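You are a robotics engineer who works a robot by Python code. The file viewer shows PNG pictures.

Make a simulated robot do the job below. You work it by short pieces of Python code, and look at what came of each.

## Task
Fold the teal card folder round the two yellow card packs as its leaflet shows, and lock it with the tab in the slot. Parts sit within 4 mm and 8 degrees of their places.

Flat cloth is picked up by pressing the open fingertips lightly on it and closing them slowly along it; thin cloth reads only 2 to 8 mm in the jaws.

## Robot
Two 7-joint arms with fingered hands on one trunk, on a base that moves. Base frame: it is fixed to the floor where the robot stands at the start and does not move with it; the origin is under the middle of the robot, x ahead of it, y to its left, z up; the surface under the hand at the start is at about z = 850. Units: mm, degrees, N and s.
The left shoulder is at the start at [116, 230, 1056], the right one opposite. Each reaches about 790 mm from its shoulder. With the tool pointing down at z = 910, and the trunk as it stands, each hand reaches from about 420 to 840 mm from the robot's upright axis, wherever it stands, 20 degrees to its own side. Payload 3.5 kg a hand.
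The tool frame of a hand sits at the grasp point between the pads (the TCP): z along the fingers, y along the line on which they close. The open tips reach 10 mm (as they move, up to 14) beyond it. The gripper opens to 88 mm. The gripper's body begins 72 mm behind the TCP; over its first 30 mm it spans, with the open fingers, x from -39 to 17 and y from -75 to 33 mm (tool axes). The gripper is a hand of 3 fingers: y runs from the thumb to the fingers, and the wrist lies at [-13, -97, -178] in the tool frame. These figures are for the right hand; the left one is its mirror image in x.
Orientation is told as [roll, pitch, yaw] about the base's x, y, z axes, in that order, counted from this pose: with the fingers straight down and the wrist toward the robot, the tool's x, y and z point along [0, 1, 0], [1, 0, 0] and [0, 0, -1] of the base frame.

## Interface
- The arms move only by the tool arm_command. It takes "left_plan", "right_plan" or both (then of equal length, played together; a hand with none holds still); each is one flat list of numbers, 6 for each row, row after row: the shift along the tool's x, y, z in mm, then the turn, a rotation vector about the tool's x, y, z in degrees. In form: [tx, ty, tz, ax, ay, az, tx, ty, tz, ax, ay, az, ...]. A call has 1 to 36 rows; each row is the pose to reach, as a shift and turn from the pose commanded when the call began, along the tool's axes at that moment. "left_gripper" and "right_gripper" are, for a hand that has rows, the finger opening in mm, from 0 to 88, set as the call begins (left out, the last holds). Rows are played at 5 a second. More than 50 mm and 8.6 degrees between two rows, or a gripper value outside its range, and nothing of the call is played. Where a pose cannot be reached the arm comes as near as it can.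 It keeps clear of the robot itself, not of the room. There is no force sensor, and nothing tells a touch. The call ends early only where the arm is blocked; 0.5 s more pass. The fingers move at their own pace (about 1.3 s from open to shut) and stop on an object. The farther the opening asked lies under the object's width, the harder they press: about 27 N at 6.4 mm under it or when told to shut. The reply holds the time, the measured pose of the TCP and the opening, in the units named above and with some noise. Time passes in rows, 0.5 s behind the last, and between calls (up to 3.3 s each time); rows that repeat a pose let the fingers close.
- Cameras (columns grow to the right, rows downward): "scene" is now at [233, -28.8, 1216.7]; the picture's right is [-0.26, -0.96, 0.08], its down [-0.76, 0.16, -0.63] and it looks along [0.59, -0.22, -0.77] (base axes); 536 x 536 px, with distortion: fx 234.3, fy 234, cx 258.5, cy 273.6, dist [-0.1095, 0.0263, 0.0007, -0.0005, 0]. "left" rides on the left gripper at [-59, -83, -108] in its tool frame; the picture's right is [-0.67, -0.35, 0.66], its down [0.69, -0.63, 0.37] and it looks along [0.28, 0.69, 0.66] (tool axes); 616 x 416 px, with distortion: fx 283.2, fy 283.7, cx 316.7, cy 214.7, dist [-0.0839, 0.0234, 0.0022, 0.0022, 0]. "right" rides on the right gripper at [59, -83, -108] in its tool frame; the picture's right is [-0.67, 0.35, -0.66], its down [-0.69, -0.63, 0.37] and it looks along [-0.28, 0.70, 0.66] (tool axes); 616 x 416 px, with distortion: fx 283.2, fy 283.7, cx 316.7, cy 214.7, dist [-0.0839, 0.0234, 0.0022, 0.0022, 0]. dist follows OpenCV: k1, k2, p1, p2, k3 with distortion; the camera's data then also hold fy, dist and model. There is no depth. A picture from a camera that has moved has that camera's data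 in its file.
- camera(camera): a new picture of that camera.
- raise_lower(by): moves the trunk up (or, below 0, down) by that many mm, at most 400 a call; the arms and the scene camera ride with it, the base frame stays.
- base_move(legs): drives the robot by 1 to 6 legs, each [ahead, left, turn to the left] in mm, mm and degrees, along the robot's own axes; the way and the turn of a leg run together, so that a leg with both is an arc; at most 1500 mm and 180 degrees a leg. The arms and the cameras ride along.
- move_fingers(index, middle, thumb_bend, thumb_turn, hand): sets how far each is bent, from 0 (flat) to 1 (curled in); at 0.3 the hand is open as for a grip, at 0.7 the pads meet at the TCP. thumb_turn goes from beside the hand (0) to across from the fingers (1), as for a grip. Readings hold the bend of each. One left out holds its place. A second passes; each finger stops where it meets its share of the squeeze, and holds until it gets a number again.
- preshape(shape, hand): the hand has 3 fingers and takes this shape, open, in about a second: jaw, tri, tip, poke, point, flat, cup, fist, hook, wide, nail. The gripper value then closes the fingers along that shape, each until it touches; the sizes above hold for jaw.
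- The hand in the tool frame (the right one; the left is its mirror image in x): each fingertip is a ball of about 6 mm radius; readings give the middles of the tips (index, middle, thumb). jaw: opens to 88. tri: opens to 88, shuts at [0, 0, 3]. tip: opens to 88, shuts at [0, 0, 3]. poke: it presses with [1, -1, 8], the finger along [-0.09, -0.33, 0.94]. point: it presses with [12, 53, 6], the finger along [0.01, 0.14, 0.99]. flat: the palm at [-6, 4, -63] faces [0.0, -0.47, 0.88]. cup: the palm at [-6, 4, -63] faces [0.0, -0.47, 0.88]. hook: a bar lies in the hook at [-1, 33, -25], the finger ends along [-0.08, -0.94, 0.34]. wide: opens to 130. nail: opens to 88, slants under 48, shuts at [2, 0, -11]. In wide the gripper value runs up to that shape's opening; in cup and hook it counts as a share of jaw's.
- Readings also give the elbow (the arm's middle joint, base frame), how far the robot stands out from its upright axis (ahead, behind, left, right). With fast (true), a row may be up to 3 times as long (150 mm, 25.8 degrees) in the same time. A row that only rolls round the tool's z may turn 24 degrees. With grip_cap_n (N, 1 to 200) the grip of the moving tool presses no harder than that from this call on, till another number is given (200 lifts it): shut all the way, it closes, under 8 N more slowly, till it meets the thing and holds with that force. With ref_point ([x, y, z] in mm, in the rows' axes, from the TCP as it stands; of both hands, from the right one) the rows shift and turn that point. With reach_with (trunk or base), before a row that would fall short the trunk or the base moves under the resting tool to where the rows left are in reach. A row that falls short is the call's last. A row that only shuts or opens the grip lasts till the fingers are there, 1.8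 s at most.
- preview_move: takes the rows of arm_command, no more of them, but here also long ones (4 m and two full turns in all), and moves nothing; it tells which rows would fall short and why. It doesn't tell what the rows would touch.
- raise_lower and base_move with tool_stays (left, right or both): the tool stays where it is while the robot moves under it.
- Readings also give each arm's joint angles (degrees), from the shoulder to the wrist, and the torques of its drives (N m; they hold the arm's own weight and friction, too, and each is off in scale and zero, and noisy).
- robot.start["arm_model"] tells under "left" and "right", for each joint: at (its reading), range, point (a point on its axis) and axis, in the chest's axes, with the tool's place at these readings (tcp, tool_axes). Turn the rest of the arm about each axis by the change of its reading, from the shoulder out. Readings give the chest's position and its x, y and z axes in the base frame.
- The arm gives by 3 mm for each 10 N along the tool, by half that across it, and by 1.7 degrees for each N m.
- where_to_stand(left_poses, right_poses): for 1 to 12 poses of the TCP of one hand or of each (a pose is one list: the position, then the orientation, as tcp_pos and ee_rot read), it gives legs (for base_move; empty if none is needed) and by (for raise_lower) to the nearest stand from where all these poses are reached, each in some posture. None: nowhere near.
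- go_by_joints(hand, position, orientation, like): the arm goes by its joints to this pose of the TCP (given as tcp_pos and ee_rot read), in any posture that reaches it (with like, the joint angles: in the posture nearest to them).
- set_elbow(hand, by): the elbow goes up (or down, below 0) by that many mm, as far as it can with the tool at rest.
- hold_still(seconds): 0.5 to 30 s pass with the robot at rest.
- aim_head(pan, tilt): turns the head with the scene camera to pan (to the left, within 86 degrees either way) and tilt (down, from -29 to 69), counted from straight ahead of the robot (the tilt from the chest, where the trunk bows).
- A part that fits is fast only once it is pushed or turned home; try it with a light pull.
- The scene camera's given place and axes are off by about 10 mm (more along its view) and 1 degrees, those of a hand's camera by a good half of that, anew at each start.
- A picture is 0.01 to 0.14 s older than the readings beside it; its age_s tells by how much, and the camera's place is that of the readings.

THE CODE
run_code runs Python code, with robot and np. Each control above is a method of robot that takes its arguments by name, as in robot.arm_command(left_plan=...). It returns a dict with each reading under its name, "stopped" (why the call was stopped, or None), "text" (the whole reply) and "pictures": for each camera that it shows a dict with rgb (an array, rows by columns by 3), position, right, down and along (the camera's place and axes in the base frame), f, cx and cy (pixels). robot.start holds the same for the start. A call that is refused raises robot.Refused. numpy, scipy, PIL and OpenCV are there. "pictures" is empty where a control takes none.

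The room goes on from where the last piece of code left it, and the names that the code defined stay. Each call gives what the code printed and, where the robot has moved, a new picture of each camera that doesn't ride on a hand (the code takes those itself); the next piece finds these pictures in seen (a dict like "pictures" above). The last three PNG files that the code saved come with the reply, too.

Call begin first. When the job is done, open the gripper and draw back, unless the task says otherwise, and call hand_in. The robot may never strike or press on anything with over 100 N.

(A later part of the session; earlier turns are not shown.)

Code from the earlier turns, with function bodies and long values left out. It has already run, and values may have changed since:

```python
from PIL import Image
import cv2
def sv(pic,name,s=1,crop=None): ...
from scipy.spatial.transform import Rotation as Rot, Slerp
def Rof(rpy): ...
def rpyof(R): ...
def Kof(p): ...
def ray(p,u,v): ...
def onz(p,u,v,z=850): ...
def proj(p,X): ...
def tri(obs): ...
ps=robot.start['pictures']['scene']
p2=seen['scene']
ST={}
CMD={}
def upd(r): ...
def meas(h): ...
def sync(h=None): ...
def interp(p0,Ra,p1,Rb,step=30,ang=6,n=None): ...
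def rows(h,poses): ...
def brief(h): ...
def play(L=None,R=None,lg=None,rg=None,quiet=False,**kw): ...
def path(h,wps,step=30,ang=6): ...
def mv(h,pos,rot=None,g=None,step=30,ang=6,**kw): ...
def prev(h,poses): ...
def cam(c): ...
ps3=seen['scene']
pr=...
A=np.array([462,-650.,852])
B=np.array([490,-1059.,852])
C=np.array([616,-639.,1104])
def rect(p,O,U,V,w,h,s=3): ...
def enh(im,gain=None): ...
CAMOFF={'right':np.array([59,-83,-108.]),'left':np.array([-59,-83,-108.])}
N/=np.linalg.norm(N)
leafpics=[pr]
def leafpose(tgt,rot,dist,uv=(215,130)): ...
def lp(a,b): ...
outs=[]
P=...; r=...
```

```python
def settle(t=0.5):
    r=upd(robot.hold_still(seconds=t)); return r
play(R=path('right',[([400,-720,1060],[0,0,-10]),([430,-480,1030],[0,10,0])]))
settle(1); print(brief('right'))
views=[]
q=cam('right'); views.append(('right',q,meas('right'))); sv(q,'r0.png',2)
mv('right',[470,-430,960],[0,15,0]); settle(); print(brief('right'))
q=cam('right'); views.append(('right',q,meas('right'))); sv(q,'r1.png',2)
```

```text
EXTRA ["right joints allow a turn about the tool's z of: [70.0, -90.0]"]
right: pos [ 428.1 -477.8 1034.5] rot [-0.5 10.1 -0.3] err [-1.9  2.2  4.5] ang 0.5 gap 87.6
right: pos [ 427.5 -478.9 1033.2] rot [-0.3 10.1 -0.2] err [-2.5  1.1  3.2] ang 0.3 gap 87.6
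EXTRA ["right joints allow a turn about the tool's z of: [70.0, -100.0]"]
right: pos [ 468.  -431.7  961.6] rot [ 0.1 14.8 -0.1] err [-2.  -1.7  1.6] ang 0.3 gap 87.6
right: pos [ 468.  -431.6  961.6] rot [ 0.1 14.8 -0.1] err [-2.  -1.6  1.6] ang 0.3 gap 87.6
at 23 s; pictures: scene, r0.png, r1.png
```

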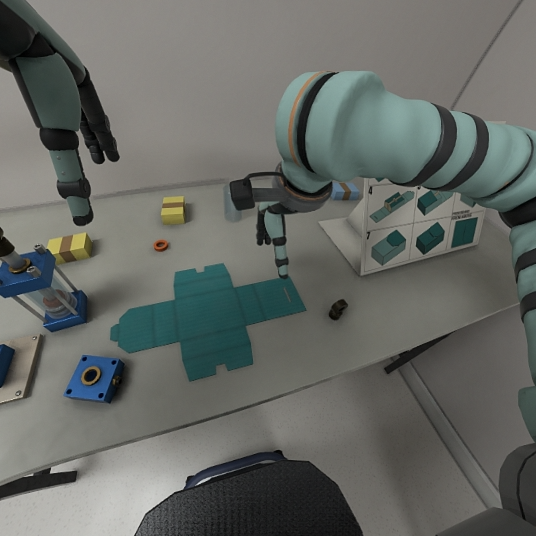

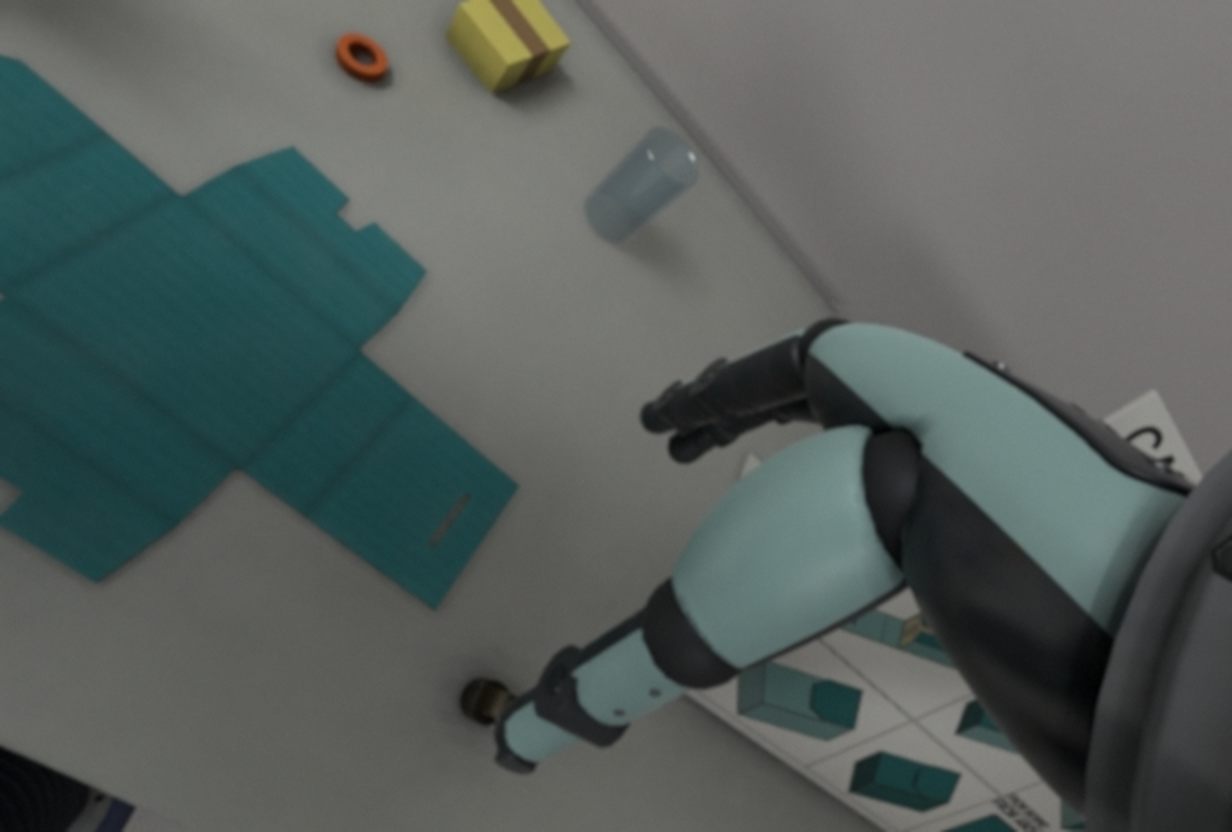

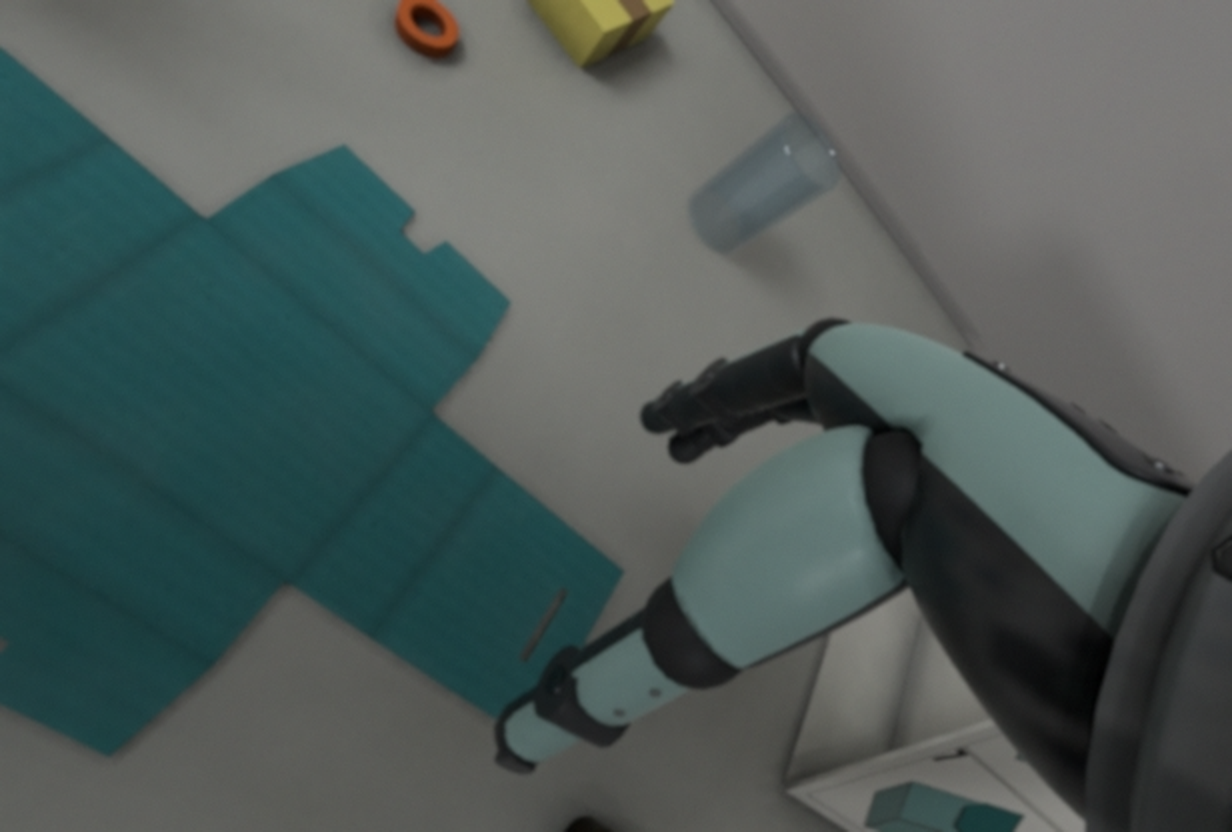

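```python
mv('left',[400,0,1130])
for pos,rot in [([470,-400,990],[0,15,-30]),([470,-380,1000],[0,20,0]),([520,-330,990],[0,15,35]),([500,-280,950],[0,15,20])]:
    P=path('right',[(pos,rot)])
    r=robot.preview_move(right_plan=rows('right',P))
    if 'every row' not in r['text']: print(r['text']); continue
    play(R=P,quiet=True); settle(0.6); print(brief('right'))
    q=cam('right'); views.append(('right',q,meas('right')))
def top(p,z=851,x1=600,y1=-140,w=400,h=300,s=3): # image right = -y, down = -x
    return rect(p,[x1,y1,z],[0,-1,0],[-1,0,0],w,h,s)
def grid(ims,nc=2):
    h,w=ims[0].shape[:2]; nr=-(-len(ims)//nc); G=np.zeros((h*nr,w*nc,3),np.uint8)
    for i,m in enumerate(ims): G[i//nc*h:(i//nc+1)*h,i%nc*w:(i%nc+1)*w]=m
    return G
Image.fromarray(grid([enh(top(v[1],s=1.8)) for v in views])).save('g.png')
```

```text
EXTRA ["left joints allow a turn about the tool's z of: [50.0, -40.0]"]
left: pos [ 399.1    1.7 1128.7] rot [-0.1  0.1 -0.2] err [-0.9  1.7 -1.3] ang 0.2 gap 87.7
EXTRA ["right joints allow a turn about the tool's z of: [40.0, -140.0]"]
right: pos [ 467.4 -396.9  990.8] rot [ -0.3  15.2 -30. ] err [-2.6  3.1  0.8] ang 0.4 gap 87.6
EXTRA ["right joints allow a turn about the tool's z of: [50.0, -100.0]"]
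right: pos [ 466.9 -379.6 1001.6] rot [-0.2 20.1 -0.4] err [-3.1  0.4  1.6] ang 0.4 gap 87.6
EXTRA ["right joints allow a turn about the tool's z of: [90.0, -80.0]"]
right: pos [ 516.6 -328.8  989.7] rot [-0.1 15.2 34.9] err [-3.4  1.2 -0.3] ang 0.2 gap 87.6
EXTRA ["right joints allow a turn about the tool's z of: [80.0, -100.0]"]
right: pos [ 498.1 -277.8  948.1] rot [-0.1 15.  20.2] err [-1.9  2.2 -1.9] ang 0.2 gap 87.6
at 34 s; pictures: scene, g.png
```

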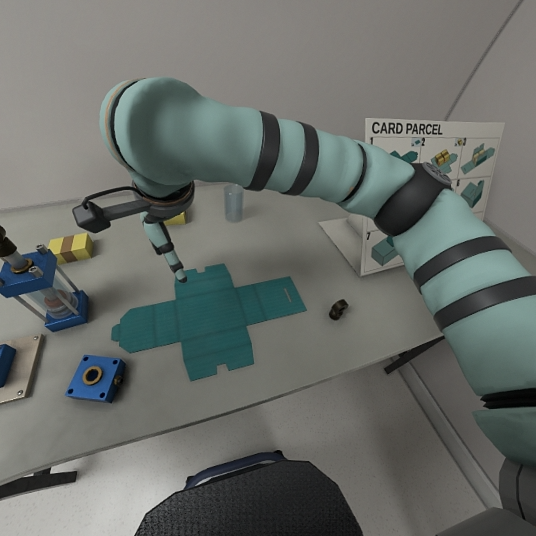

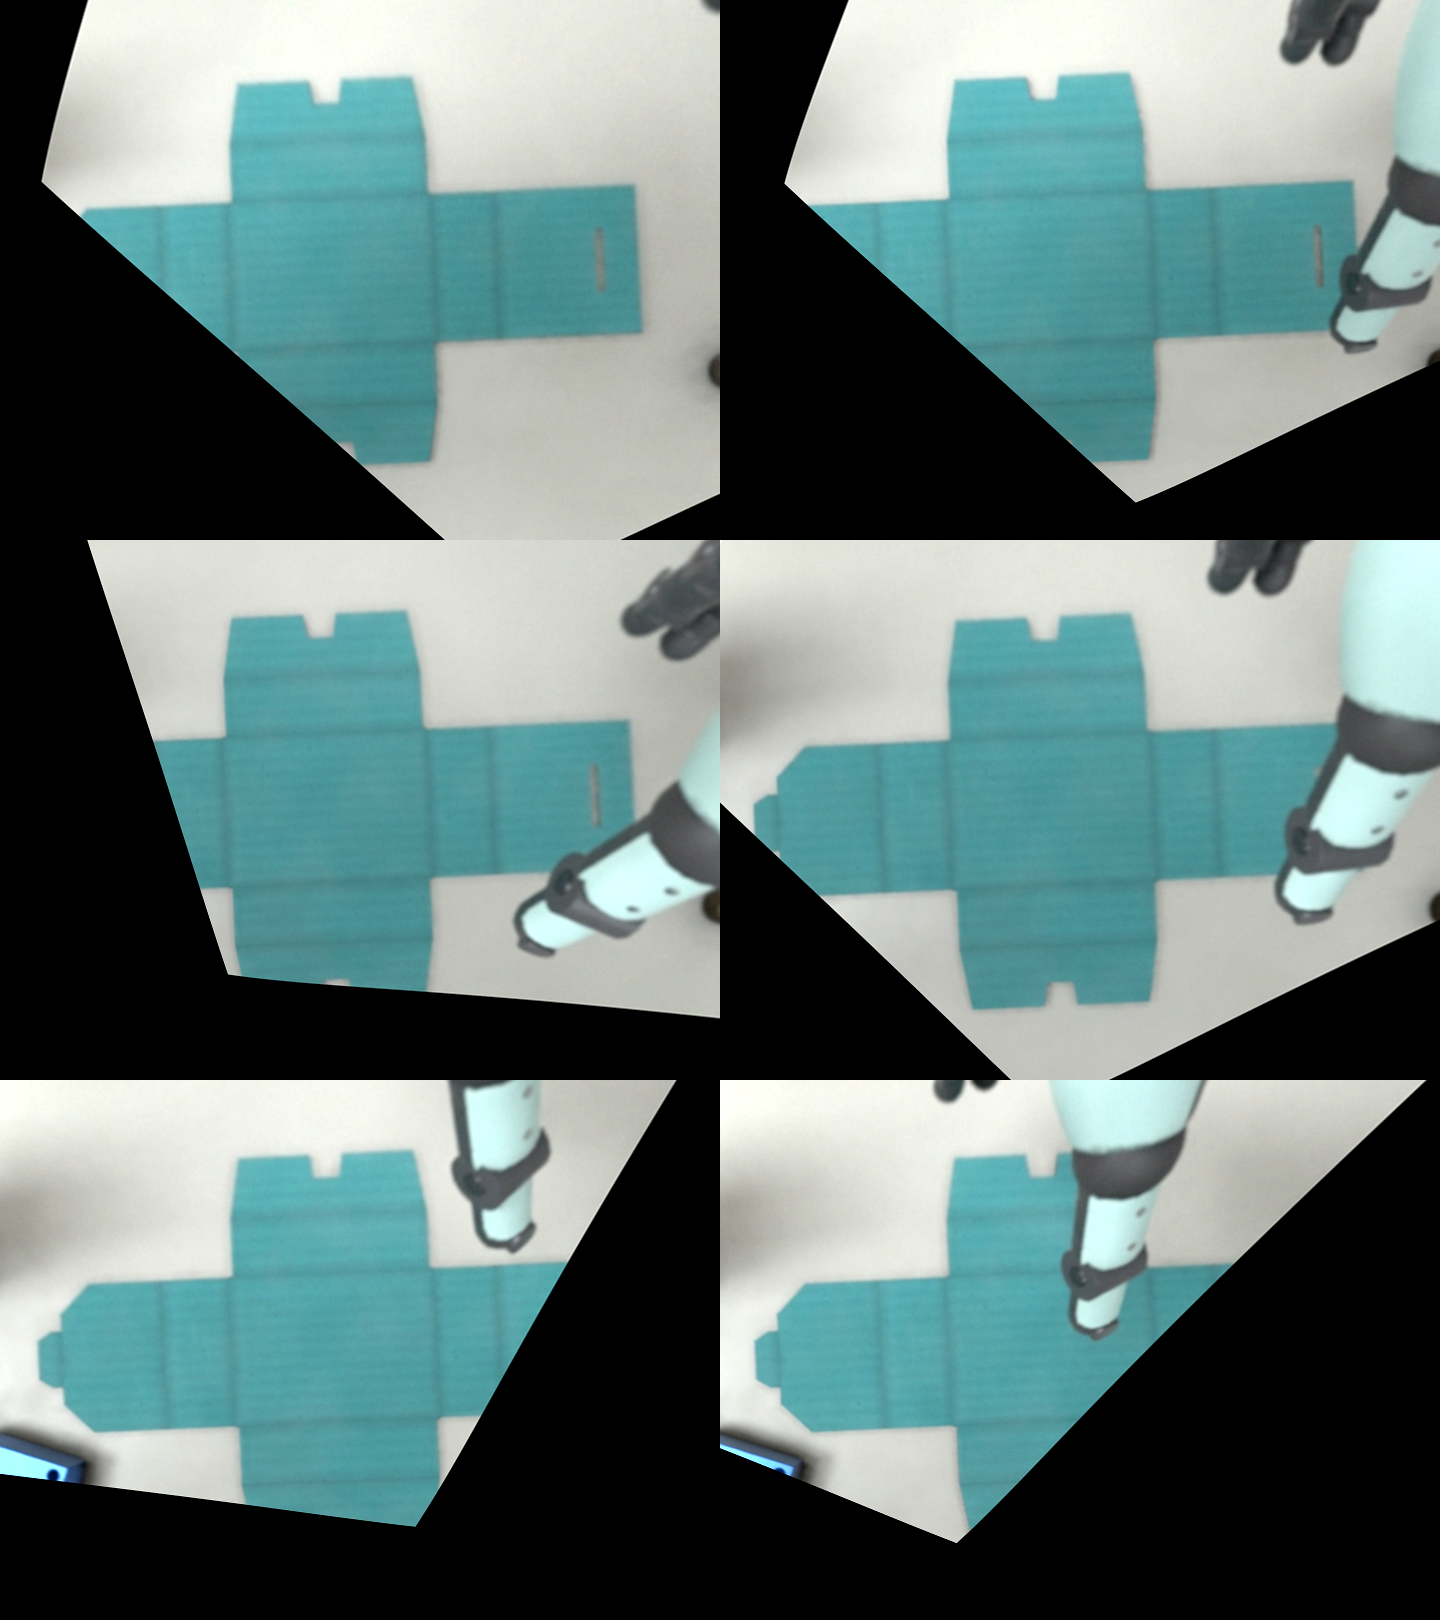

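```python
play(R=path('right',[([480,-330,1020],[0,10,10]),([400,-600,1060],[0,0,0])]))
mv('left',[420,-250,1120],[0,10,0])
for pos,rot in [([470,-290,1010],[0,20,0]),([470,-270,1010],[0,15,25]),([520,-340,990],[0,15,-35]),([500,-380,950],[0,15,-20])]:
    P=path('left',[(pos,rot)])
    r=robot.preview_move(left_plan=rows('left',P))
    if 'every row' not in r['text']: print(r['text']); continue
    play(L=P,quiet=True); settle(0.6); print(brief('left'))
    q=cam('left'); views.append(('left',q,meas('left')))
Image.fromarray(grid([enh(top(v[1],s=1.8)) for v in views if v[0]=='left'])).save('g.png')
```

```text
EXTRA ["right joints allow a turn about the tool's z of: [40.0, -60.0]"]
right: pos [ 395.7 -598.4 1060.7] rot [-0.1  0.1  0. ] err [-4.3  1.6  0.7] ang 0.1 gap 87.6
EXTRA ["left joints allow a turn about the tool's z of: [90.0, -30.0]"]
left: pos [ 420.4 -250.5 1118.8] rot [ 0.1 10.1  0. ] err [ 0.4 -0.5 -1.2] ang 0.1 gap 87.7
EXTRA ["left joints allow a turn about the tool's z of: [110.0, -50.0]"]
left: pos [ 470.  -290.4 1007.4] rot [ 0.2 20.1  0. ] err [ 0.  -0.4 -2.6] ang 0.2 gap 87.7
EXTRA ["left joints allow a turn about the tool's z of: [140.0, -30.0]"]
left: pos [ 470.3 -272.6 1008.1] rot [-0.1 15.  25.2] err [ 0.3 -2.6 -1.9] ang 0.2 gap 87.7
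EXTRA ["left joints allow a turn about the tool's z of: [80.0, -90.0]"]
left: pos [ 519.1 -341.6  988.4] rot [  0.   15.  -34.8] err [-0.9 -1.6 -1.6] ang 0.2 gap 87.7
EXTRA ["left joints allow a turn about the tool's z of: [110.0, -60.0]"]
left: pos [ 501.9 -380.2  949.6] rot [  0.   15.1 -19.7] err [ 1.9 -0.2 -0.4] ang 0.3 gap 87.7
at 50 s; pictures: scene, g.png
```

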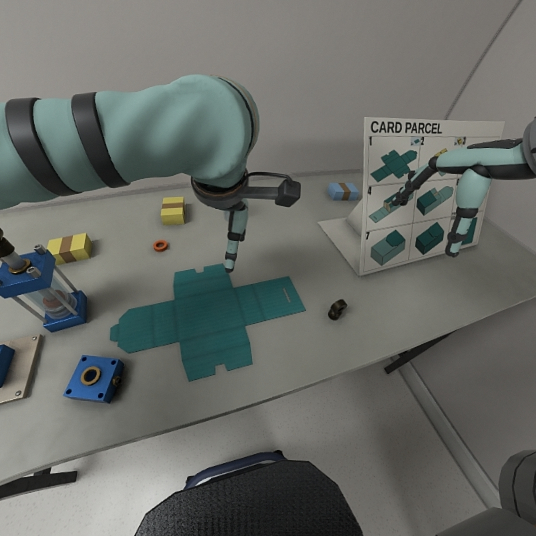

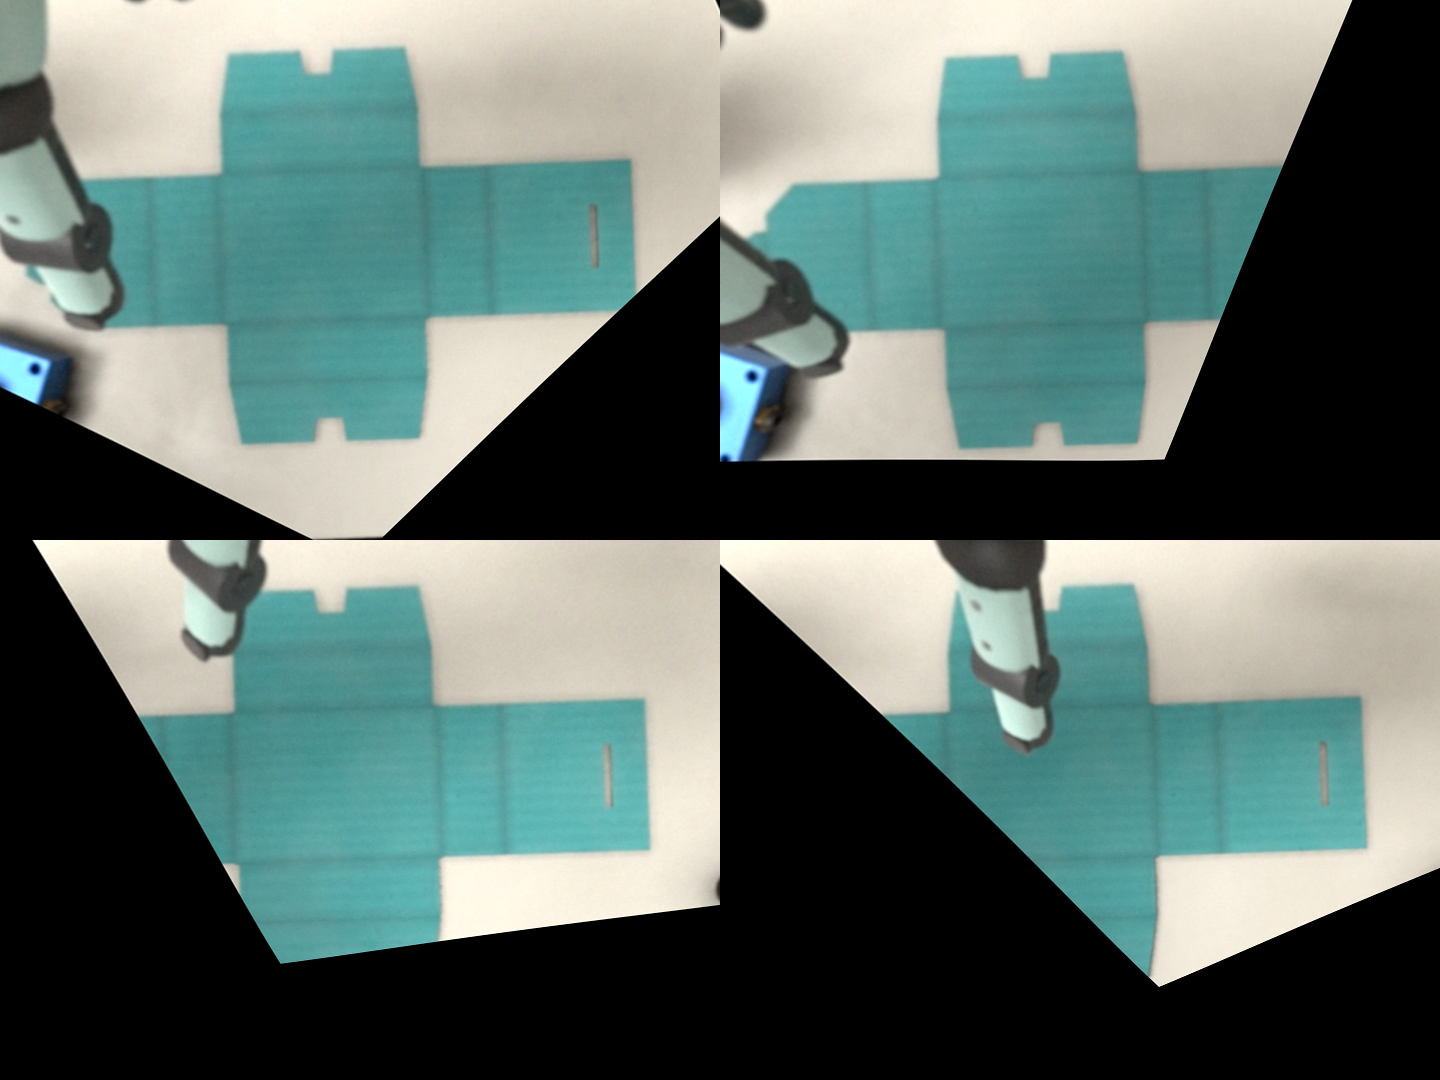

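```python
from scipy.optimize import least_squares
from scipy.ndimage import map_coordinates
CORR={'left':np.zeros(6),'right':np.zeros(6),'scene':np.zeros(6)}
def fix(p,c,x=None):
    x=CORR[c] if x is None else x
    M=np.stack([p['right'],p['down'],p['along']],1)
    u_,s_,v_=np.linalg.svd(M);M=u_@v_
    q=dict(p);q['position']=np.array(p['position'])+M@x[:3]
    M2=M@Rot.from_rotvec(np.radians(x[3:])).as_matrix()
    q['right'],q['down'],q['along']=M2.T
    return q
def fproj(p,X):
    D=np.atleast_2d(X)-p['position'];zc=D@p['along']
    x=(D@p['right'])/zc;y=(D@p['down'])/zc
    k1,k2,p1,p2_,k3=p['dist'];r2=x*x+y*y;f=1+k1*r2+k2*r2**2
    return np.stack([p['f']*(x*f+2*p1*x*y+p2_*(r2+2*x*x))+p['cx'],p['fy']*(y*f+p1*(r2+2*y*y)+2*p2_*x*y)+p['cy']],1)
# dims: a,b,vs,ve,ae,us,ut,uc,bt,utab,wtab
D0=np.array([55,41.2,74,107.5,48.6,169.5,-151.7,-135,25,-165,15.5])
def edges(d):
    a,b,vs,ve,ae,us,ut,uc,bt,utab,wt=d;E=[]
    for s in(1,-1):
        E+=[((a,s*b),(us,s*b),(0,s)),((-a,s*b),(uc,s*b),(0,s))]
        for t in(1,-1):
            E+=[((t*a,s*b),(t*a,s*vs),(t,0)),((t*a,s*vs),(t*ae,s*ve),(t,0)),((t*ae,s*ve),(t*10,s*ve),(0,s))]
        E+=[((uc,s*b),(ut,s*bt),(-.7,s*.7))]
    E+=[((us,-b),(us,b),(1,0)),((utab,-11),(utab,11),(-1,0)),((ut,bt+1),(ut,wt),(-1,0)),((ut,-bt-1),(ut,-wt),(-1,0))]
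    return E
ns=[max(1,int(np.hypot(*(np.subtract(e[0],e[1])))/5)) for e in edges(D0)]
def samples(d):
    P=[];Nn=[]
    for (p,q,n),k in zip(edges(d),ns):
        L=np.hypot(*np.subtract(p,q));m=min(4/L,.5)
        for t in (np.linspace(m,1-m,k) if k>1 else [.5]): P.append(np.array(p)+t*(np.subtract(q,p)));Nn.append(n)
    return np.array(P),np.array(Nn,float)
def f2w(pose,P,h=0):
    x,y,th,z=pose;th=np.radians(th)
    U=np.array([np.sin(th),-np.cos(th),0]);V=np.array([np.cos(th),np.sin(th),0])
    P=np.atleast_2d(P)
    return np.array([x,y,z+h])+P[:,:1]*U+P[:,1:2]*V+(P[:,2:3]*np.array([0,0,1.]) if P.shape[1]>2 else 0)
def findedges(p,pose,d,rng=8):
    P,Nn=samples(d);im=p['rgb'].astype(float);R_=im[...,0];G_=im[...,1];out=[]
    ts=np.arange(-rng,rng+.01,.2)
    for i,(pp,n) in enumerate(zip(P,Nn)):
        uv=fproj(p,f2w(pose,pp+ts[:,None]*n))
        if uv.min()<3 or uv[:,0].max()>im.shape[1]-4 or uv[:,1].max()>im.shape[0]-4: continue
        r_=map_coordinates(R_,uv[:,::-1].T,order=1);g_=map_coordinates(G_,uv[:,::-1].T,order=1)
        ri,gi,ro,go=r_[:5].mean(),g_[:5].mean(),r_[-5:].mean(),g_[-5:].mean()
        if not(ri<0.55*gi and gi>45 and 0.92<ro/go<1.15 and ro>70 and r_.min()>0.6*ri and g_.min()>0.75*min(gi,go) and g_.max()<1.2*max(gi,go)): continue
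        mid=(ri+ro)/2;k=np.where((r_[:-1]<mid)&(r_[1:]>=mid))[0]
        if len(k)!=1: continue
        k=k[0];f=(mid-r_[k])/(r_[k+1]-r_[k]);out.append((i,*(uv[k]+f*(uv[k+1]-uv[k]))))
    return np.array(out)
def eres(p,pose,d,o):
    P,Nn=samples(d);i=o[:,0].astype(int);T=np.stack([-Nn[i,1],Nn[i,0]],1)
    a=fproj(p,f2w(pose,P[i]));b=fproj(p,f2w(pose,P[i]+T));t=b-a;t/=np.linalg.norm(t,axis=1)[:,None]
    e=o[:,1:]-a;return e[:,0]*t[:,1]-e[:,1]*t[:,0]
def fitpose(p,pose,d,rngs=(9,6,4,4)):
    pose=np.array(pose,float)
    for rg in rngs:
        o=findedges(p,pose,d,rg)
        s=least_squares(lambda x:eres(p,[*x,pose[3]],d,o),pose[:3],loss='soft_l1',f_scale=.5);pose[:3]=s.x
    return pose,o,np.std(s.fun)
obs=[]
for c,p,m in views:
    pose,o,sd=fitpose(p,[450,-324,2.3,851] if c=='right' else [464,-322,2,851],D0);obs.append(o);print(c,pose,len(o),round(sd,2))
def res(x):
    out=[]
    for k,((c,p,m),o) in enumerate(zip(views,obs)):
        xx=(x[0:6] if c=='right' else x[6:12])+x[27+6*k:33+6*k]
        out.append(eres(fix(p,c,xx),x[12:16],x[16:27],o)/0.35)
        out.append(x[27+6*k:33+6*k]/np.array([.3,.3,.3,.08,.08,.08]))
    out.append(x[:12]/np.array([4,4,4,.6,.6,.6]*2))
    return np.concatenate(out)
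x0=np.r_[np.zeros(12),452,-324,2.3,851,D0,np.zeros(6*len(views))]
s=least_squares(res,x0,loss='soft_l1');x=s.x
sd=np.sqrt(np.diag(np.linalg.inv(s.jac.T@s.jac)))
np.set_printoptions(precision=2)
print('right',x[:6],sd[:6]);print('left',x[6:12],sd[6:12]);print('pose',x[12:16],sd[12:16]);print('dims',x[16:27]);print(np.std(s.fun));print(x[27:].reshape(-1,6))
CORR['right']=x[:6];CORR['left']=x[6:12];FP=x[12:16].copy();DIM=x[16:27].copy()
```

```text
right [ 448.8 -325.2    2.5  851. ] 132 0.26
right [ 450.7 -324.     2.6  851. ] 117 0.43
right [ 451.6 -321.9    2.6  851. ] 114 0.28
right [ 449.8 -324.2    2.6  851. ] 147 0.42
right [ 451.8 -325.7    2.7  851. ] 117 0.28
right [ 452.2 -323.9    2.7  851. ] 86 0.26
left [ 463.4 -320.1    2.   851. ] 160 0.77
left [ 461.4 -318.6    2.2  851. ] 131 0.6
left [ 464.6 -327.8    1.7  851. ] 111 0.86
left [ 465.4 -327.6    1.5  851. ] 84 1.21
right [-0.05 -0.95 -0.53  0.21  0.64  0.42] [1.73 0.76 2.52 0.12 0.07 0.17]
left [ 9.36  4.1  -4.66 -0.22 -0.45 -0.08] [1.72 0.83 2.56 0.13 0.09 0.17]
pose [ 454.69 -323.84    2.28  848.13] [0.48 0.49 0.2  3.07]
dims [  55.76   42.17   73.26  109.5    49.96  172.73 -154.04 -137.37   25.48 -167.52   34.48]
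0.48859675848003586
[[ 0.19 -0.17 -0.41 -0.02  0.01 -0.04]
 [-0.17  0.34  0.41 -0.12  0.06  0.03]
 [ 0.17  0.07 -0.02  0.01 -0.01 -0.01]
 [-0.34 -0.45  0.26  0.07  0.    0.03]
 [ 0.02  0.08 -0.34  0.02  0.02 -0.03]
 [ 0.04  0.02  0.05  0.01 -0.07  0.04]
 [ 1.17 -1.24 -0.66  0.   -0.01 -0.03]
 [-0.51 -0.07 -0.15  0.07 -0.09  0.03]
 [ 0.21  0.1   0.11 -0.04  0.01 -0.05]
 [-0.23  0.73  1.14 -0.03  0.1   0.05]]
at 50 s; pictures: none, as the robot has not moved
```

```python
_play=play
def play(L=None,R=None,lg=None,rg=None,quiet=False,**kw):
    n=max(len(L or []),len(R or []))
    if L: L=list(L)+[L[-1]]*(n-len(L))
    if R: R=list(R)+[R[-1]]*(n-len(R))
    for i in range(0,n,36):
        a=dict(kw)
        if L:
            a['left_plan']=rows('left',L[i:i+36])
            if lg is not None and i==0: a['left_gripper']=lg
        if R:
            a['right_plan']=rows('right',R[i:i+36])
            if rg is not None and i==0: a['right_gripper']=rg
        r=upd(robot.arm_command(**a))
        if L: CMD['left']=(np.array(L[i:i+36][-1][0],float),L[i:i+36][-1][1])
        if R: CMD['right']=(np.array(R[i:i+36][-1][0],float),R[i:i+36][-1][1])
        extra=[l for l in r['text'].split('\n') if not any(l.startswith(k) for k in('time_s','left_','right_','trunk travel','robot x','stands out','chest','head pan','left joints allow','right joints allow'))]
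        if extra: print('EXTRA',extra)
        if r['stopped']:
            print('STOPPED',r['stopped'])
            if L: print(brief('left')); sync('left')
            if R: print(brief('right')); sync('right')
            raise RuntimeError('stopped')
    if not quiet:
        if L: print(brief('left'))
        if R: print(brief('right'))
    return True
def shape(h,s):
    r=upd(robot.preshape(shape=s,hand=h)); print(h,s,ST[h+'_fingertips'],ST[h+'_bend'],ST[h+'_finger_gap'])
def tips(h):
    p,R=meas(h); return p+np.array(ST[h+'_fingertips'])@R.T
def camf(c):
    q=fix(cam(c),c); return q
def grip(h,g,n=1,**kw):
    P=[CMD[h]]*n
    play(L=P,lg=g,quiet=True,**kw) if h=='left' else play(R=P,rg=g,quiet=True,**kw)
    print(h,'gap',ST[h+'_finger_gap'],ST[h+'_fingertips'],ST[h+'_bend'])
mv('left',[440,-250,1100],[0,0,0])
mv('right',[480,-520,1000],[0,0,0])
for s_ in ['poke','point','tip','nail']:
    shape('right',s_)
for g in [60,48,36,24,12,0]:
    grip('right',g,3)
```

```text
left: pos [ 439.4 -248.  1099.3] rot [ 0.   0.1 -0.1] err [-0.6  2.  -0.7] ang 0.1 gap 87.7
right: pos [ 478.2 -519.3  997.8] rot [-0.1  0.2  0. ] err [-1.8  0.7 -2.2] ang 0.2 gap 87.6
right poke [[0.7, 6.3, 3.5], [-8.0, -2.7, -36.4], [8.8, 2.3, -33.2]] [0.66, 0.91, 1.0, 0.93] 0.0
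right point [[10.6, 52.4, 1.2], [-7.9, -5.8, -45.8], [16.3, 27.7, -23.5]] [0.27, 0.98, 0.99, 0.63] 0.0
right tip [[-0.6, 49.6, 2.0], [-7.4, -4.4, -40.2], [0.6, -45.4, 1.5]] [0.31, 0.94, 0.35, 0.97] 77.1
right nail [[-0.6, 49.6, 2.0], [-6.6, -3.2, -38.9], [0.0, -50.0, 0.5]] [0.31, 0.93, 0.34, 0.98] 77.7
right gap 60.8 [[-0.3, 36.1, -2.5], [-6.4, -2.4, -39.9], [0.2, -36.9, -4.0]] [0.46, 0.93, 0.38, 1.0]
right gap 47.8 [[-0.2, 28.5, -11.0], [-6.6, -3.0, -39.3], [0.3, -29.8, -10.9]] [0.55, 0.93, 0.38, 1.0]
right gap 36.0 [[1.8, 23.8, -10.2], [-8.0, -3.0, -38.6], [0.6, -25.6, -10.9]] [0.62, 0.93, 0.41, 1.0]
right gap 24.7 [[1.7, 18.9, -10.1], [-8.0, -3.0, -38.6], [0.5, -19.2, -11.1]] [0.7, 0.93, 0.5, 1.0]
right gap 12.4 [[2.2, 11.9, -10.9], [-7.1, -2.8, -39.8], [2.0, -11.8, -11.0]] [0.73, 0.93, 0.5, 1.0]
right gap 0.1 [[3.9, 1.9, -10.9], [-7.4, -3.4, -43.5], [1.1, -5.0, -12.0]] [0.77, 0.96, 0.55, 1.0]
at 68 s; pictures: scene
```

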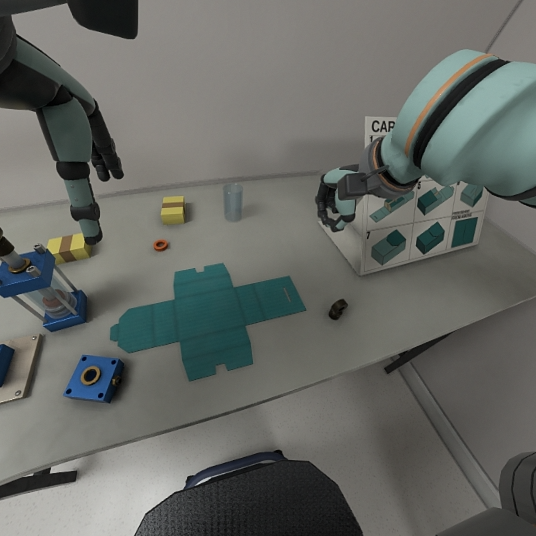

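```python
ims=[]
for g in [48,24,0]:
    grip('right',g,4)
    q=camf('right')
    im=np.array(Image.fromarray(q['rgb']).crop((220,160,420,360)).resize((700,700),Image.BICUBIC));im=enh(im)
    for t in fproj(q,tips('right')): cv2.circle(im,(int((t[0]+.5-220)*3.5),int((t[1]+.5-160)*3.5)),3,(255,0,0),-1)
    ims.append(im)
shape('right','poke')
q=camf('right')
im=np.array(Image.fromarray(q['rgb']).crop((220,160,420,360)).resize((700,700),Image.BICUBIC));im=enh(im)
for t in fproj(q,tips('right')): cv2.circle(im,(int((t[0]+.5-220)*3.5),int((t[1]+.5-160)*3.5)),3,(255,0,0),-1)
ims.append(im)
Image.fromarray(grid(ims)).save('g.png')
```

```text
right gap 48.7 [[0.0, 30.2, -9.1], [-7.0, -3.0, -39.6], [-0.1, -30.2, -11.3]] [0.54, 0.93, 0.38, 1.0]
right gap 23.8 [[1.7, 18.1, -10.2], [-7.0, -3.0, -39.6], [0.8, -17.7, -12.0]] [0.7, 0.93, 0.5, 1.0]
right gap 0.1 [[4.4, 2.1, -10.7], [-6.7, -3.1, -44.4], [2.0, -5.9, -12.2]] [0.76, 0.97, 0.56, 1.0]
right poke [[1.3, 6.1, 4.2], [-6.3, -2.8, -34.3], [9.4, 0.8, -33.0]] [0.65, 0.89, 1.0, 0.94] 0.1
at 77 s; pictures: scene, g.png
```

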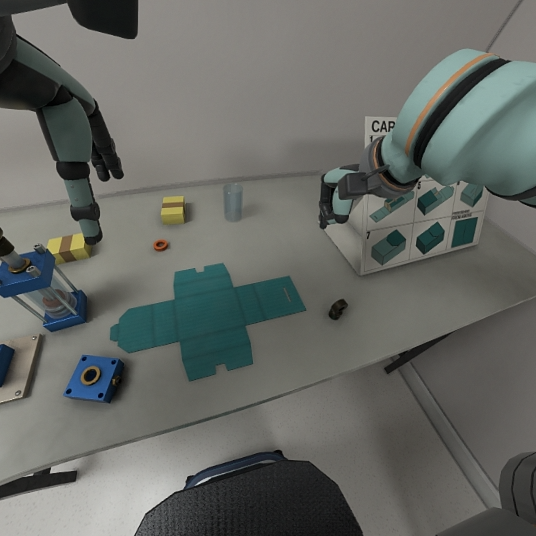

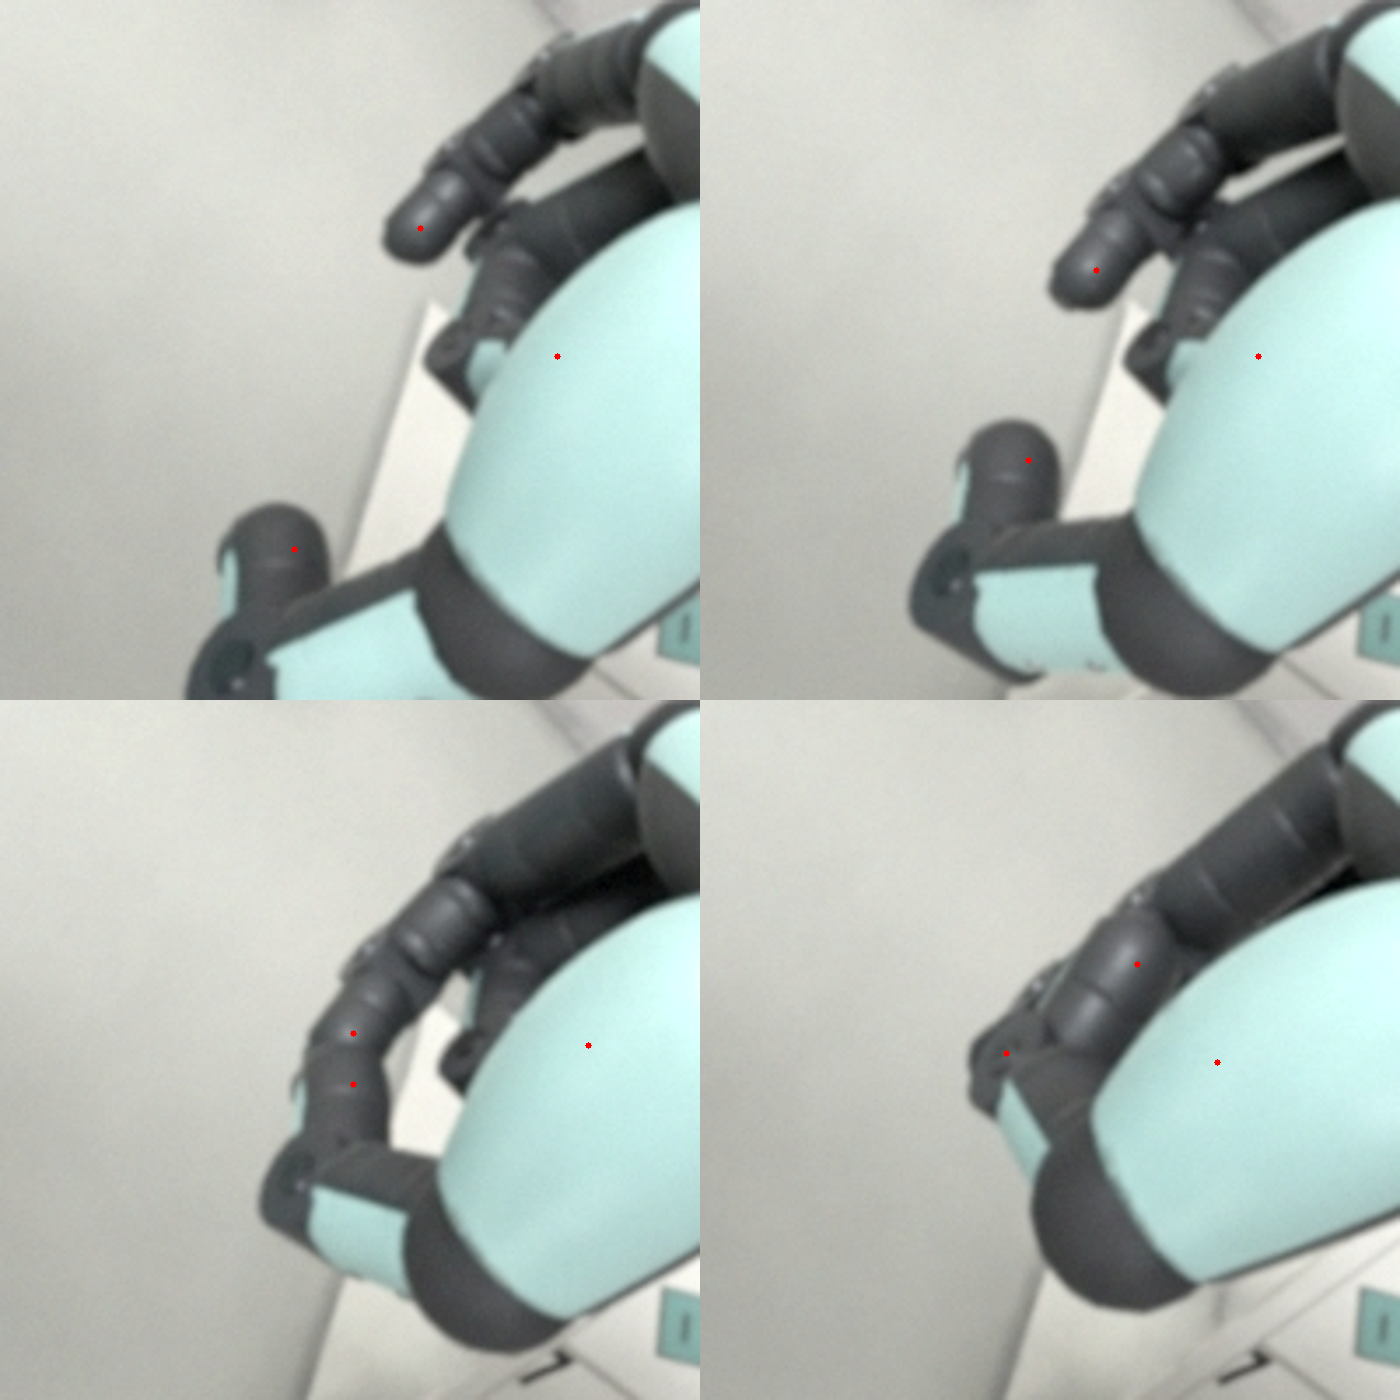

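```python
mv('right',[540,-450,960],[0,0,0]); mv('right',[540,-450,872],[0,0,0],step=20)
for z in np.arange(868,851,-1.5):
    mv('right',[540,-450,z],quiet=True)
    p,R=meas('right');t=tips('right')[0]
    print(z,p,'tip',t,ST['right_fingertips'][0],np.array(ST['right_joint torques'][:4]))
    if t[2]-(z-4.2)>4.0: break
q=camf('right'); sv(enh(q['rgb']),'r.png',2)
mv('right',[540,-450,900])
```

```text
right: pos [ 538.8 -447.5  958.7] rot [-0.1  0.1  0. ] err [-1.2  2.5 -1.3] ang 0.1 gap 0.1
right: pos [ 538.  -449.4  871.7] rot [-0.1  0.1  0. ] err [-2.   0.6 -0.3] ang 0.1 gap 0.1
868.0 [ 540.  -448.9  867. ] tip [ 540.29 -446.41  863.9 ] [2.5, 0.3, 3.1] [11.8   4.57  5.94  0.07]
866.5 [ 538.9 -448.1  867.8] tip [ 539.19 -445.61  864.7 ] [2.5, 0.3, 3.1] [11.72  4.13  5.96 -0.46]
865.0 [ 539.1 -449.   865.6] tip [ 539.39 -446.51  862.5 ] [2.5, 0.3, 3.1] [11.99  4.62  6.08 -0.25]
863.5 [ 538.4 -449.   863.9] tip [ 538.69 -446.51  860.8 ] [2.5, 0.3, 3.1] [11.57  4.55  6.22 -0.4 ]
862.0 [ 539.7 -449.3  862. ] tip [ 539.99 -446.81  858.9 ] [2.5, 0.3, 3.1] [11.95  4.56  5.95 -0.2 ]
860.5 [ 538.2 -447.6  861.4] tip [ 538.49 -445.11  858.3 ] [2.5, 0.3, 3.1] [11.73  4.43  5.92 -0.38]
859.0 [ 539.2 -448.3  860.1] tip [ 539.49 -445.81  857.  ] [2.5, 0.3, 3.1] [11.81  4.99  5.98 -0.03]
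857.5 [ 538.1 -448.9  857.7] tip [ 536.8 -446.6  856.2] [2.3, -1.3, 1.5] [10.87  4.04  5.37 -0.26]
856.0 [ 538.4 -449.   857.3] tip [ 536.7 -446.9  855.4] [2.1, -1.7, 1.9] [ 9.9   3.86  4.32 -0.14]
854.5 [ 538.2 -449.   857.3] tip [ 536.51 -446.9   855.4 ] [2.1, -1.7, 1.9] [ 8.46  4.54  2.85 -0.71]
right: pos [ 538.5 -446.4  898.8] rot [-0.1  0.1 -0.1] err [-1.5  3.6 -1.2] ang 0.2 gap 0.1
at 87 s; pictures: scene, r.png
```

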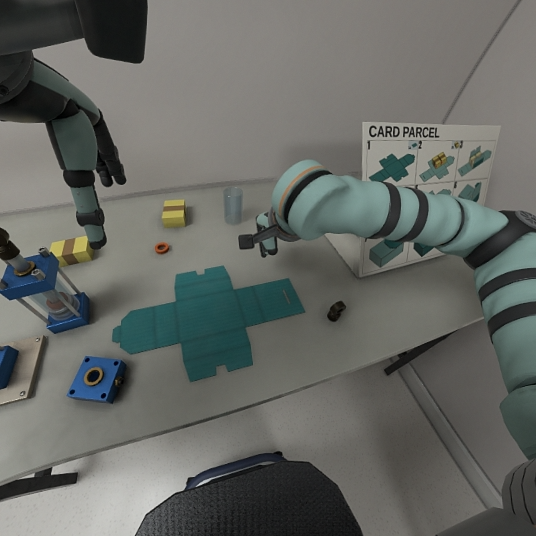

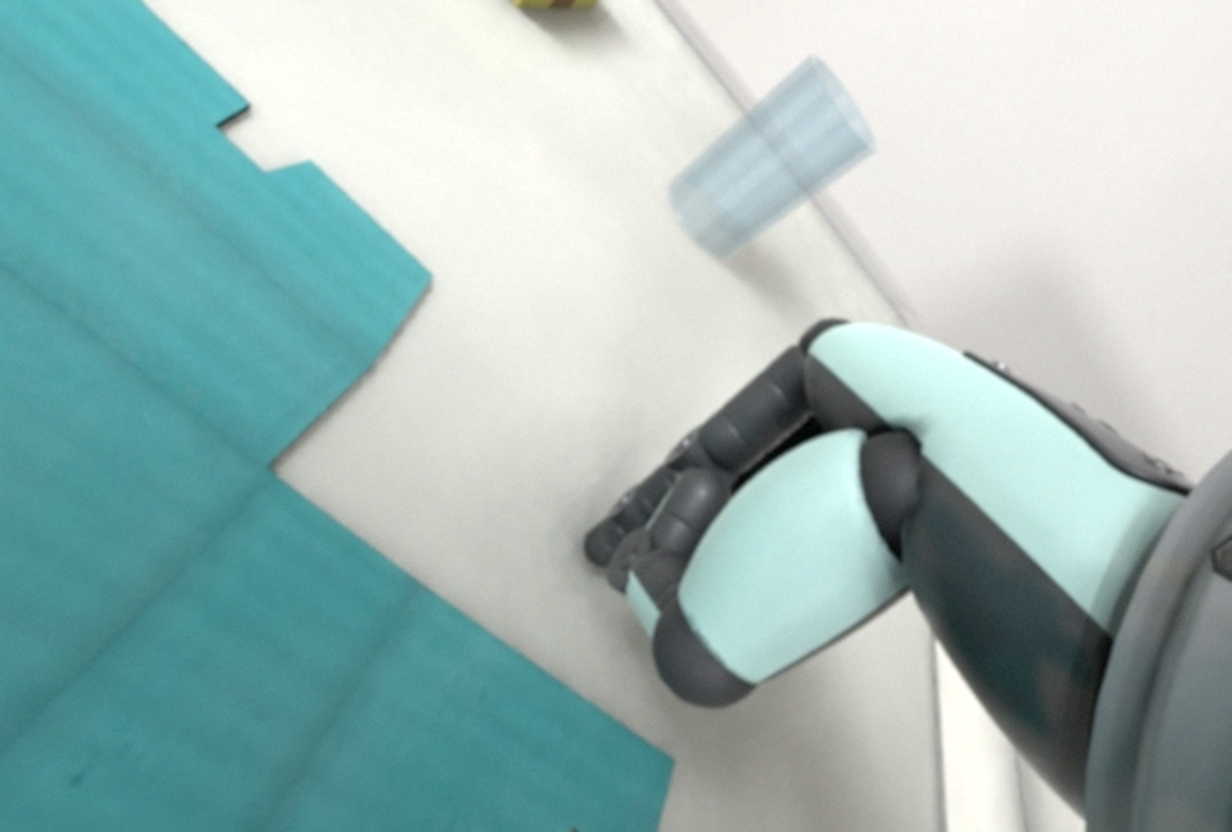

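```python
def addview(c):
    settle(0.6); q=cam(c); views.append((c,q,meas(c))); return fix(q,c)
mv('right',[500,-400,890],[0,0,0]); addview('right')
mv('right',[480,-330,900],[0,10,40]); addview('right')
mv('right',[470,-370,900],[0,10,-30]); addview('right')
shape('right','jaw')
mv('right',[560,-330,990],[0,0,10])
mv('right',[690,-330,970],[0,0,10],g=88); settle(); pk2a=cam('right'); sv(enh(pk2a['rgb']),'r0.png',2)
mv('right',[720,-290,960],[0,0,35]); settle(); pk2b=cam('right'); sv(enh(pk2b['rgb']),'r1.png',2)
def BA():
    global FP,DIM
    obs=[]
    for c,p,m in views:
        pose,o,sd=fitpose(fix(p,c),[*FP[:3],851],DIM,(5,3,3));obs.append(o);print(c,pose,len(o),round(sd,2))
    def res(x):
        out=[]
        for k,((c,p,m),o) in enumerate(zip(views,obs)):
            xx=(x[0:6] if c=='right' else x[6:12])+x[27+6*k:33+6*k]
            out.append(eres(fix(p,c,xx),x[12:16],x[16:27],o)/0.35)
            out.append(x[27+6*k:33+6*k]/np.array([.3,.3,.3,.08,.08,.08]))
        out.append(x[:12]/np.array([4,4,4,.6,.6,.6]*2));out.append([(x[15]-851)/0.4]);out.append((x[16:27]-D0)/10)
        return np.concatenate(out)
    x0=np.r_[CORR['right'],CORR['left'],FP[:3],851,DIM[:-1],15.5,np.zeros(6*len(views))]
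    s=least_squares(res,x0,loss='soft_l1');x=s.x
    sd=np.sqrt(np.diag(np.linalg.inv(s.jac.T@s.jac)))
    print('right',x[:6],sd[:6]);print('left',x[6:12],sd[6:12]);print('pose',x[12:16],sd[12:16]);print('dims',x[16:27]);print(np.std(s.fun));print(x[27:].reshape(-1,6))
    CORR['right']=x[:6];CORR['left']=x[6:12];FP=x[12:16].copy();DIM=x[16:27].copy()
DIM=D0.copy()
BA()
```

```text
right: pos [ 498.4 -398.8  890.2] rot [-0.2  0.  -0.1] err [-1.6  1.2  0.2] ang 0.2 gap 0.1
right: pos [ 479.8 -329.   900.8] rot [-0.2  9.9 40.1] err [-0.2  1.   0.8] ang 0.3 gap 0.1
right: pos [ 468.4 -369.   900.4] rot [ -0.1  10.1 -30.2] err [-1.6  1.   0.4] ang 0.2 gap 0.1
right jaw [[5.4, 44.8, 3.8], [-9.5, 43.1, 3.9], [0.2, -45.9, 1.5]] [0.33, 0.36, 0.33, 0.98] 80.1
right: pos [ 561.4 -330.6  989. ] rot [ 0.1  0.  10.1] err [ 1.4 -0.6 -1. ] ang 0.1 gap 87.1
right: pos [ 689.2 -330.6  970.5] rot [ 0.1  0.  10. ] err [-0.8 -0.6  0.5] ang 0.1 gap 87.1
right: pos [ 720.1 -288.3  961.8] rot [-0.1  0.1 34.8] err [0.1 1.7 1.8] ang 0.2 gap 87.1
right [ 454.06 -325.34    2.08  851.  ] 116 0.3
right [ 454.75 -323.7     2.26  851.  ] 113 0.49
right [ 455.01 -323.61    2.23  851.  ] 104 0.29
right [ 453.58 -324.35    2.29  851.  ] 133 0.37
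right [ 454.7  -323.41    2.35  851.  ] 117 0.26
right [ 454.7  -322.62    2.44  851.  ] 86 0.35
left [ 454.11 -322.62    2.23  851.  ] 153 0.45
left [ 453.97 -324.95    2.34  851.  ] 129 0.29
left [ 455.03 -325.15    1.96  851.  ] 99 0.44
left [ 454.57 -327.17    1.93  851.  ] 67 0.54
right [ 454.7  -322.79    2.15  851.  ] 55 0.22
right [ 454.06 -323.07    2.4   851.  ] 82 0.35
right [ 453.69 -322.71    2.    851.  ] 76 0.53
right [ 0.2  -0.95 -2.32  0.29  0.71  0.31] [0.47 0.42 0.58 0.11 0.06 0.14]
left [ 8.8   4.31 -6.15 -0.31 -0.54 -0.18] [0.66 0.55 0.66 0.12 0.09 0.16]
pose [ 454.04 -323.52    2.39  850.91] [0.37 0.41 0.18 0.4 ]
dims [  55.47   41.92   73.91  108.96   49.66  171.83 -153.23 -136.66   25.34 -166.68   15.52]
0.44265010204867467
[[ 0.07 -0.52 -0.47  0.03  0.   -0.03]
 [-0.18  0.25  0.2  -0.09  0.04  0.05]
 [ 0.07  0.18 -0.27 -0.03  0.01 -0.02]
 [-0.56 -0.42  0.08  0.04  0.01  0.04]
 [-0.12 -0.07 -0.38  0.03 -0.02  0.01]
 [ 0.01  0.1  -0.12 -0.03 -0.08  0.05]
 [ 1.32 -1.17 -0.69  0.   -0.02 -0.03]
 [-0.66 -0.1  -0.01  0.08 -0.09  0.04]
 [ 0.34  0.12 -0.01 -0.05  0.04 -0.05]
 [-0.33  1.    0.86 -0.02  0.03  0.03]
 [ 0.7   0.36  0.02 -0.01  0.04 -0.08]
 [ 0.03  0.16  0.37 -0.01 -0.06  0.05]
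 [ 0.08 -0.43  1.35  0.06  0.04 -0.08]]
at 102 s; pictures: scene, r0.png, r1.png
```

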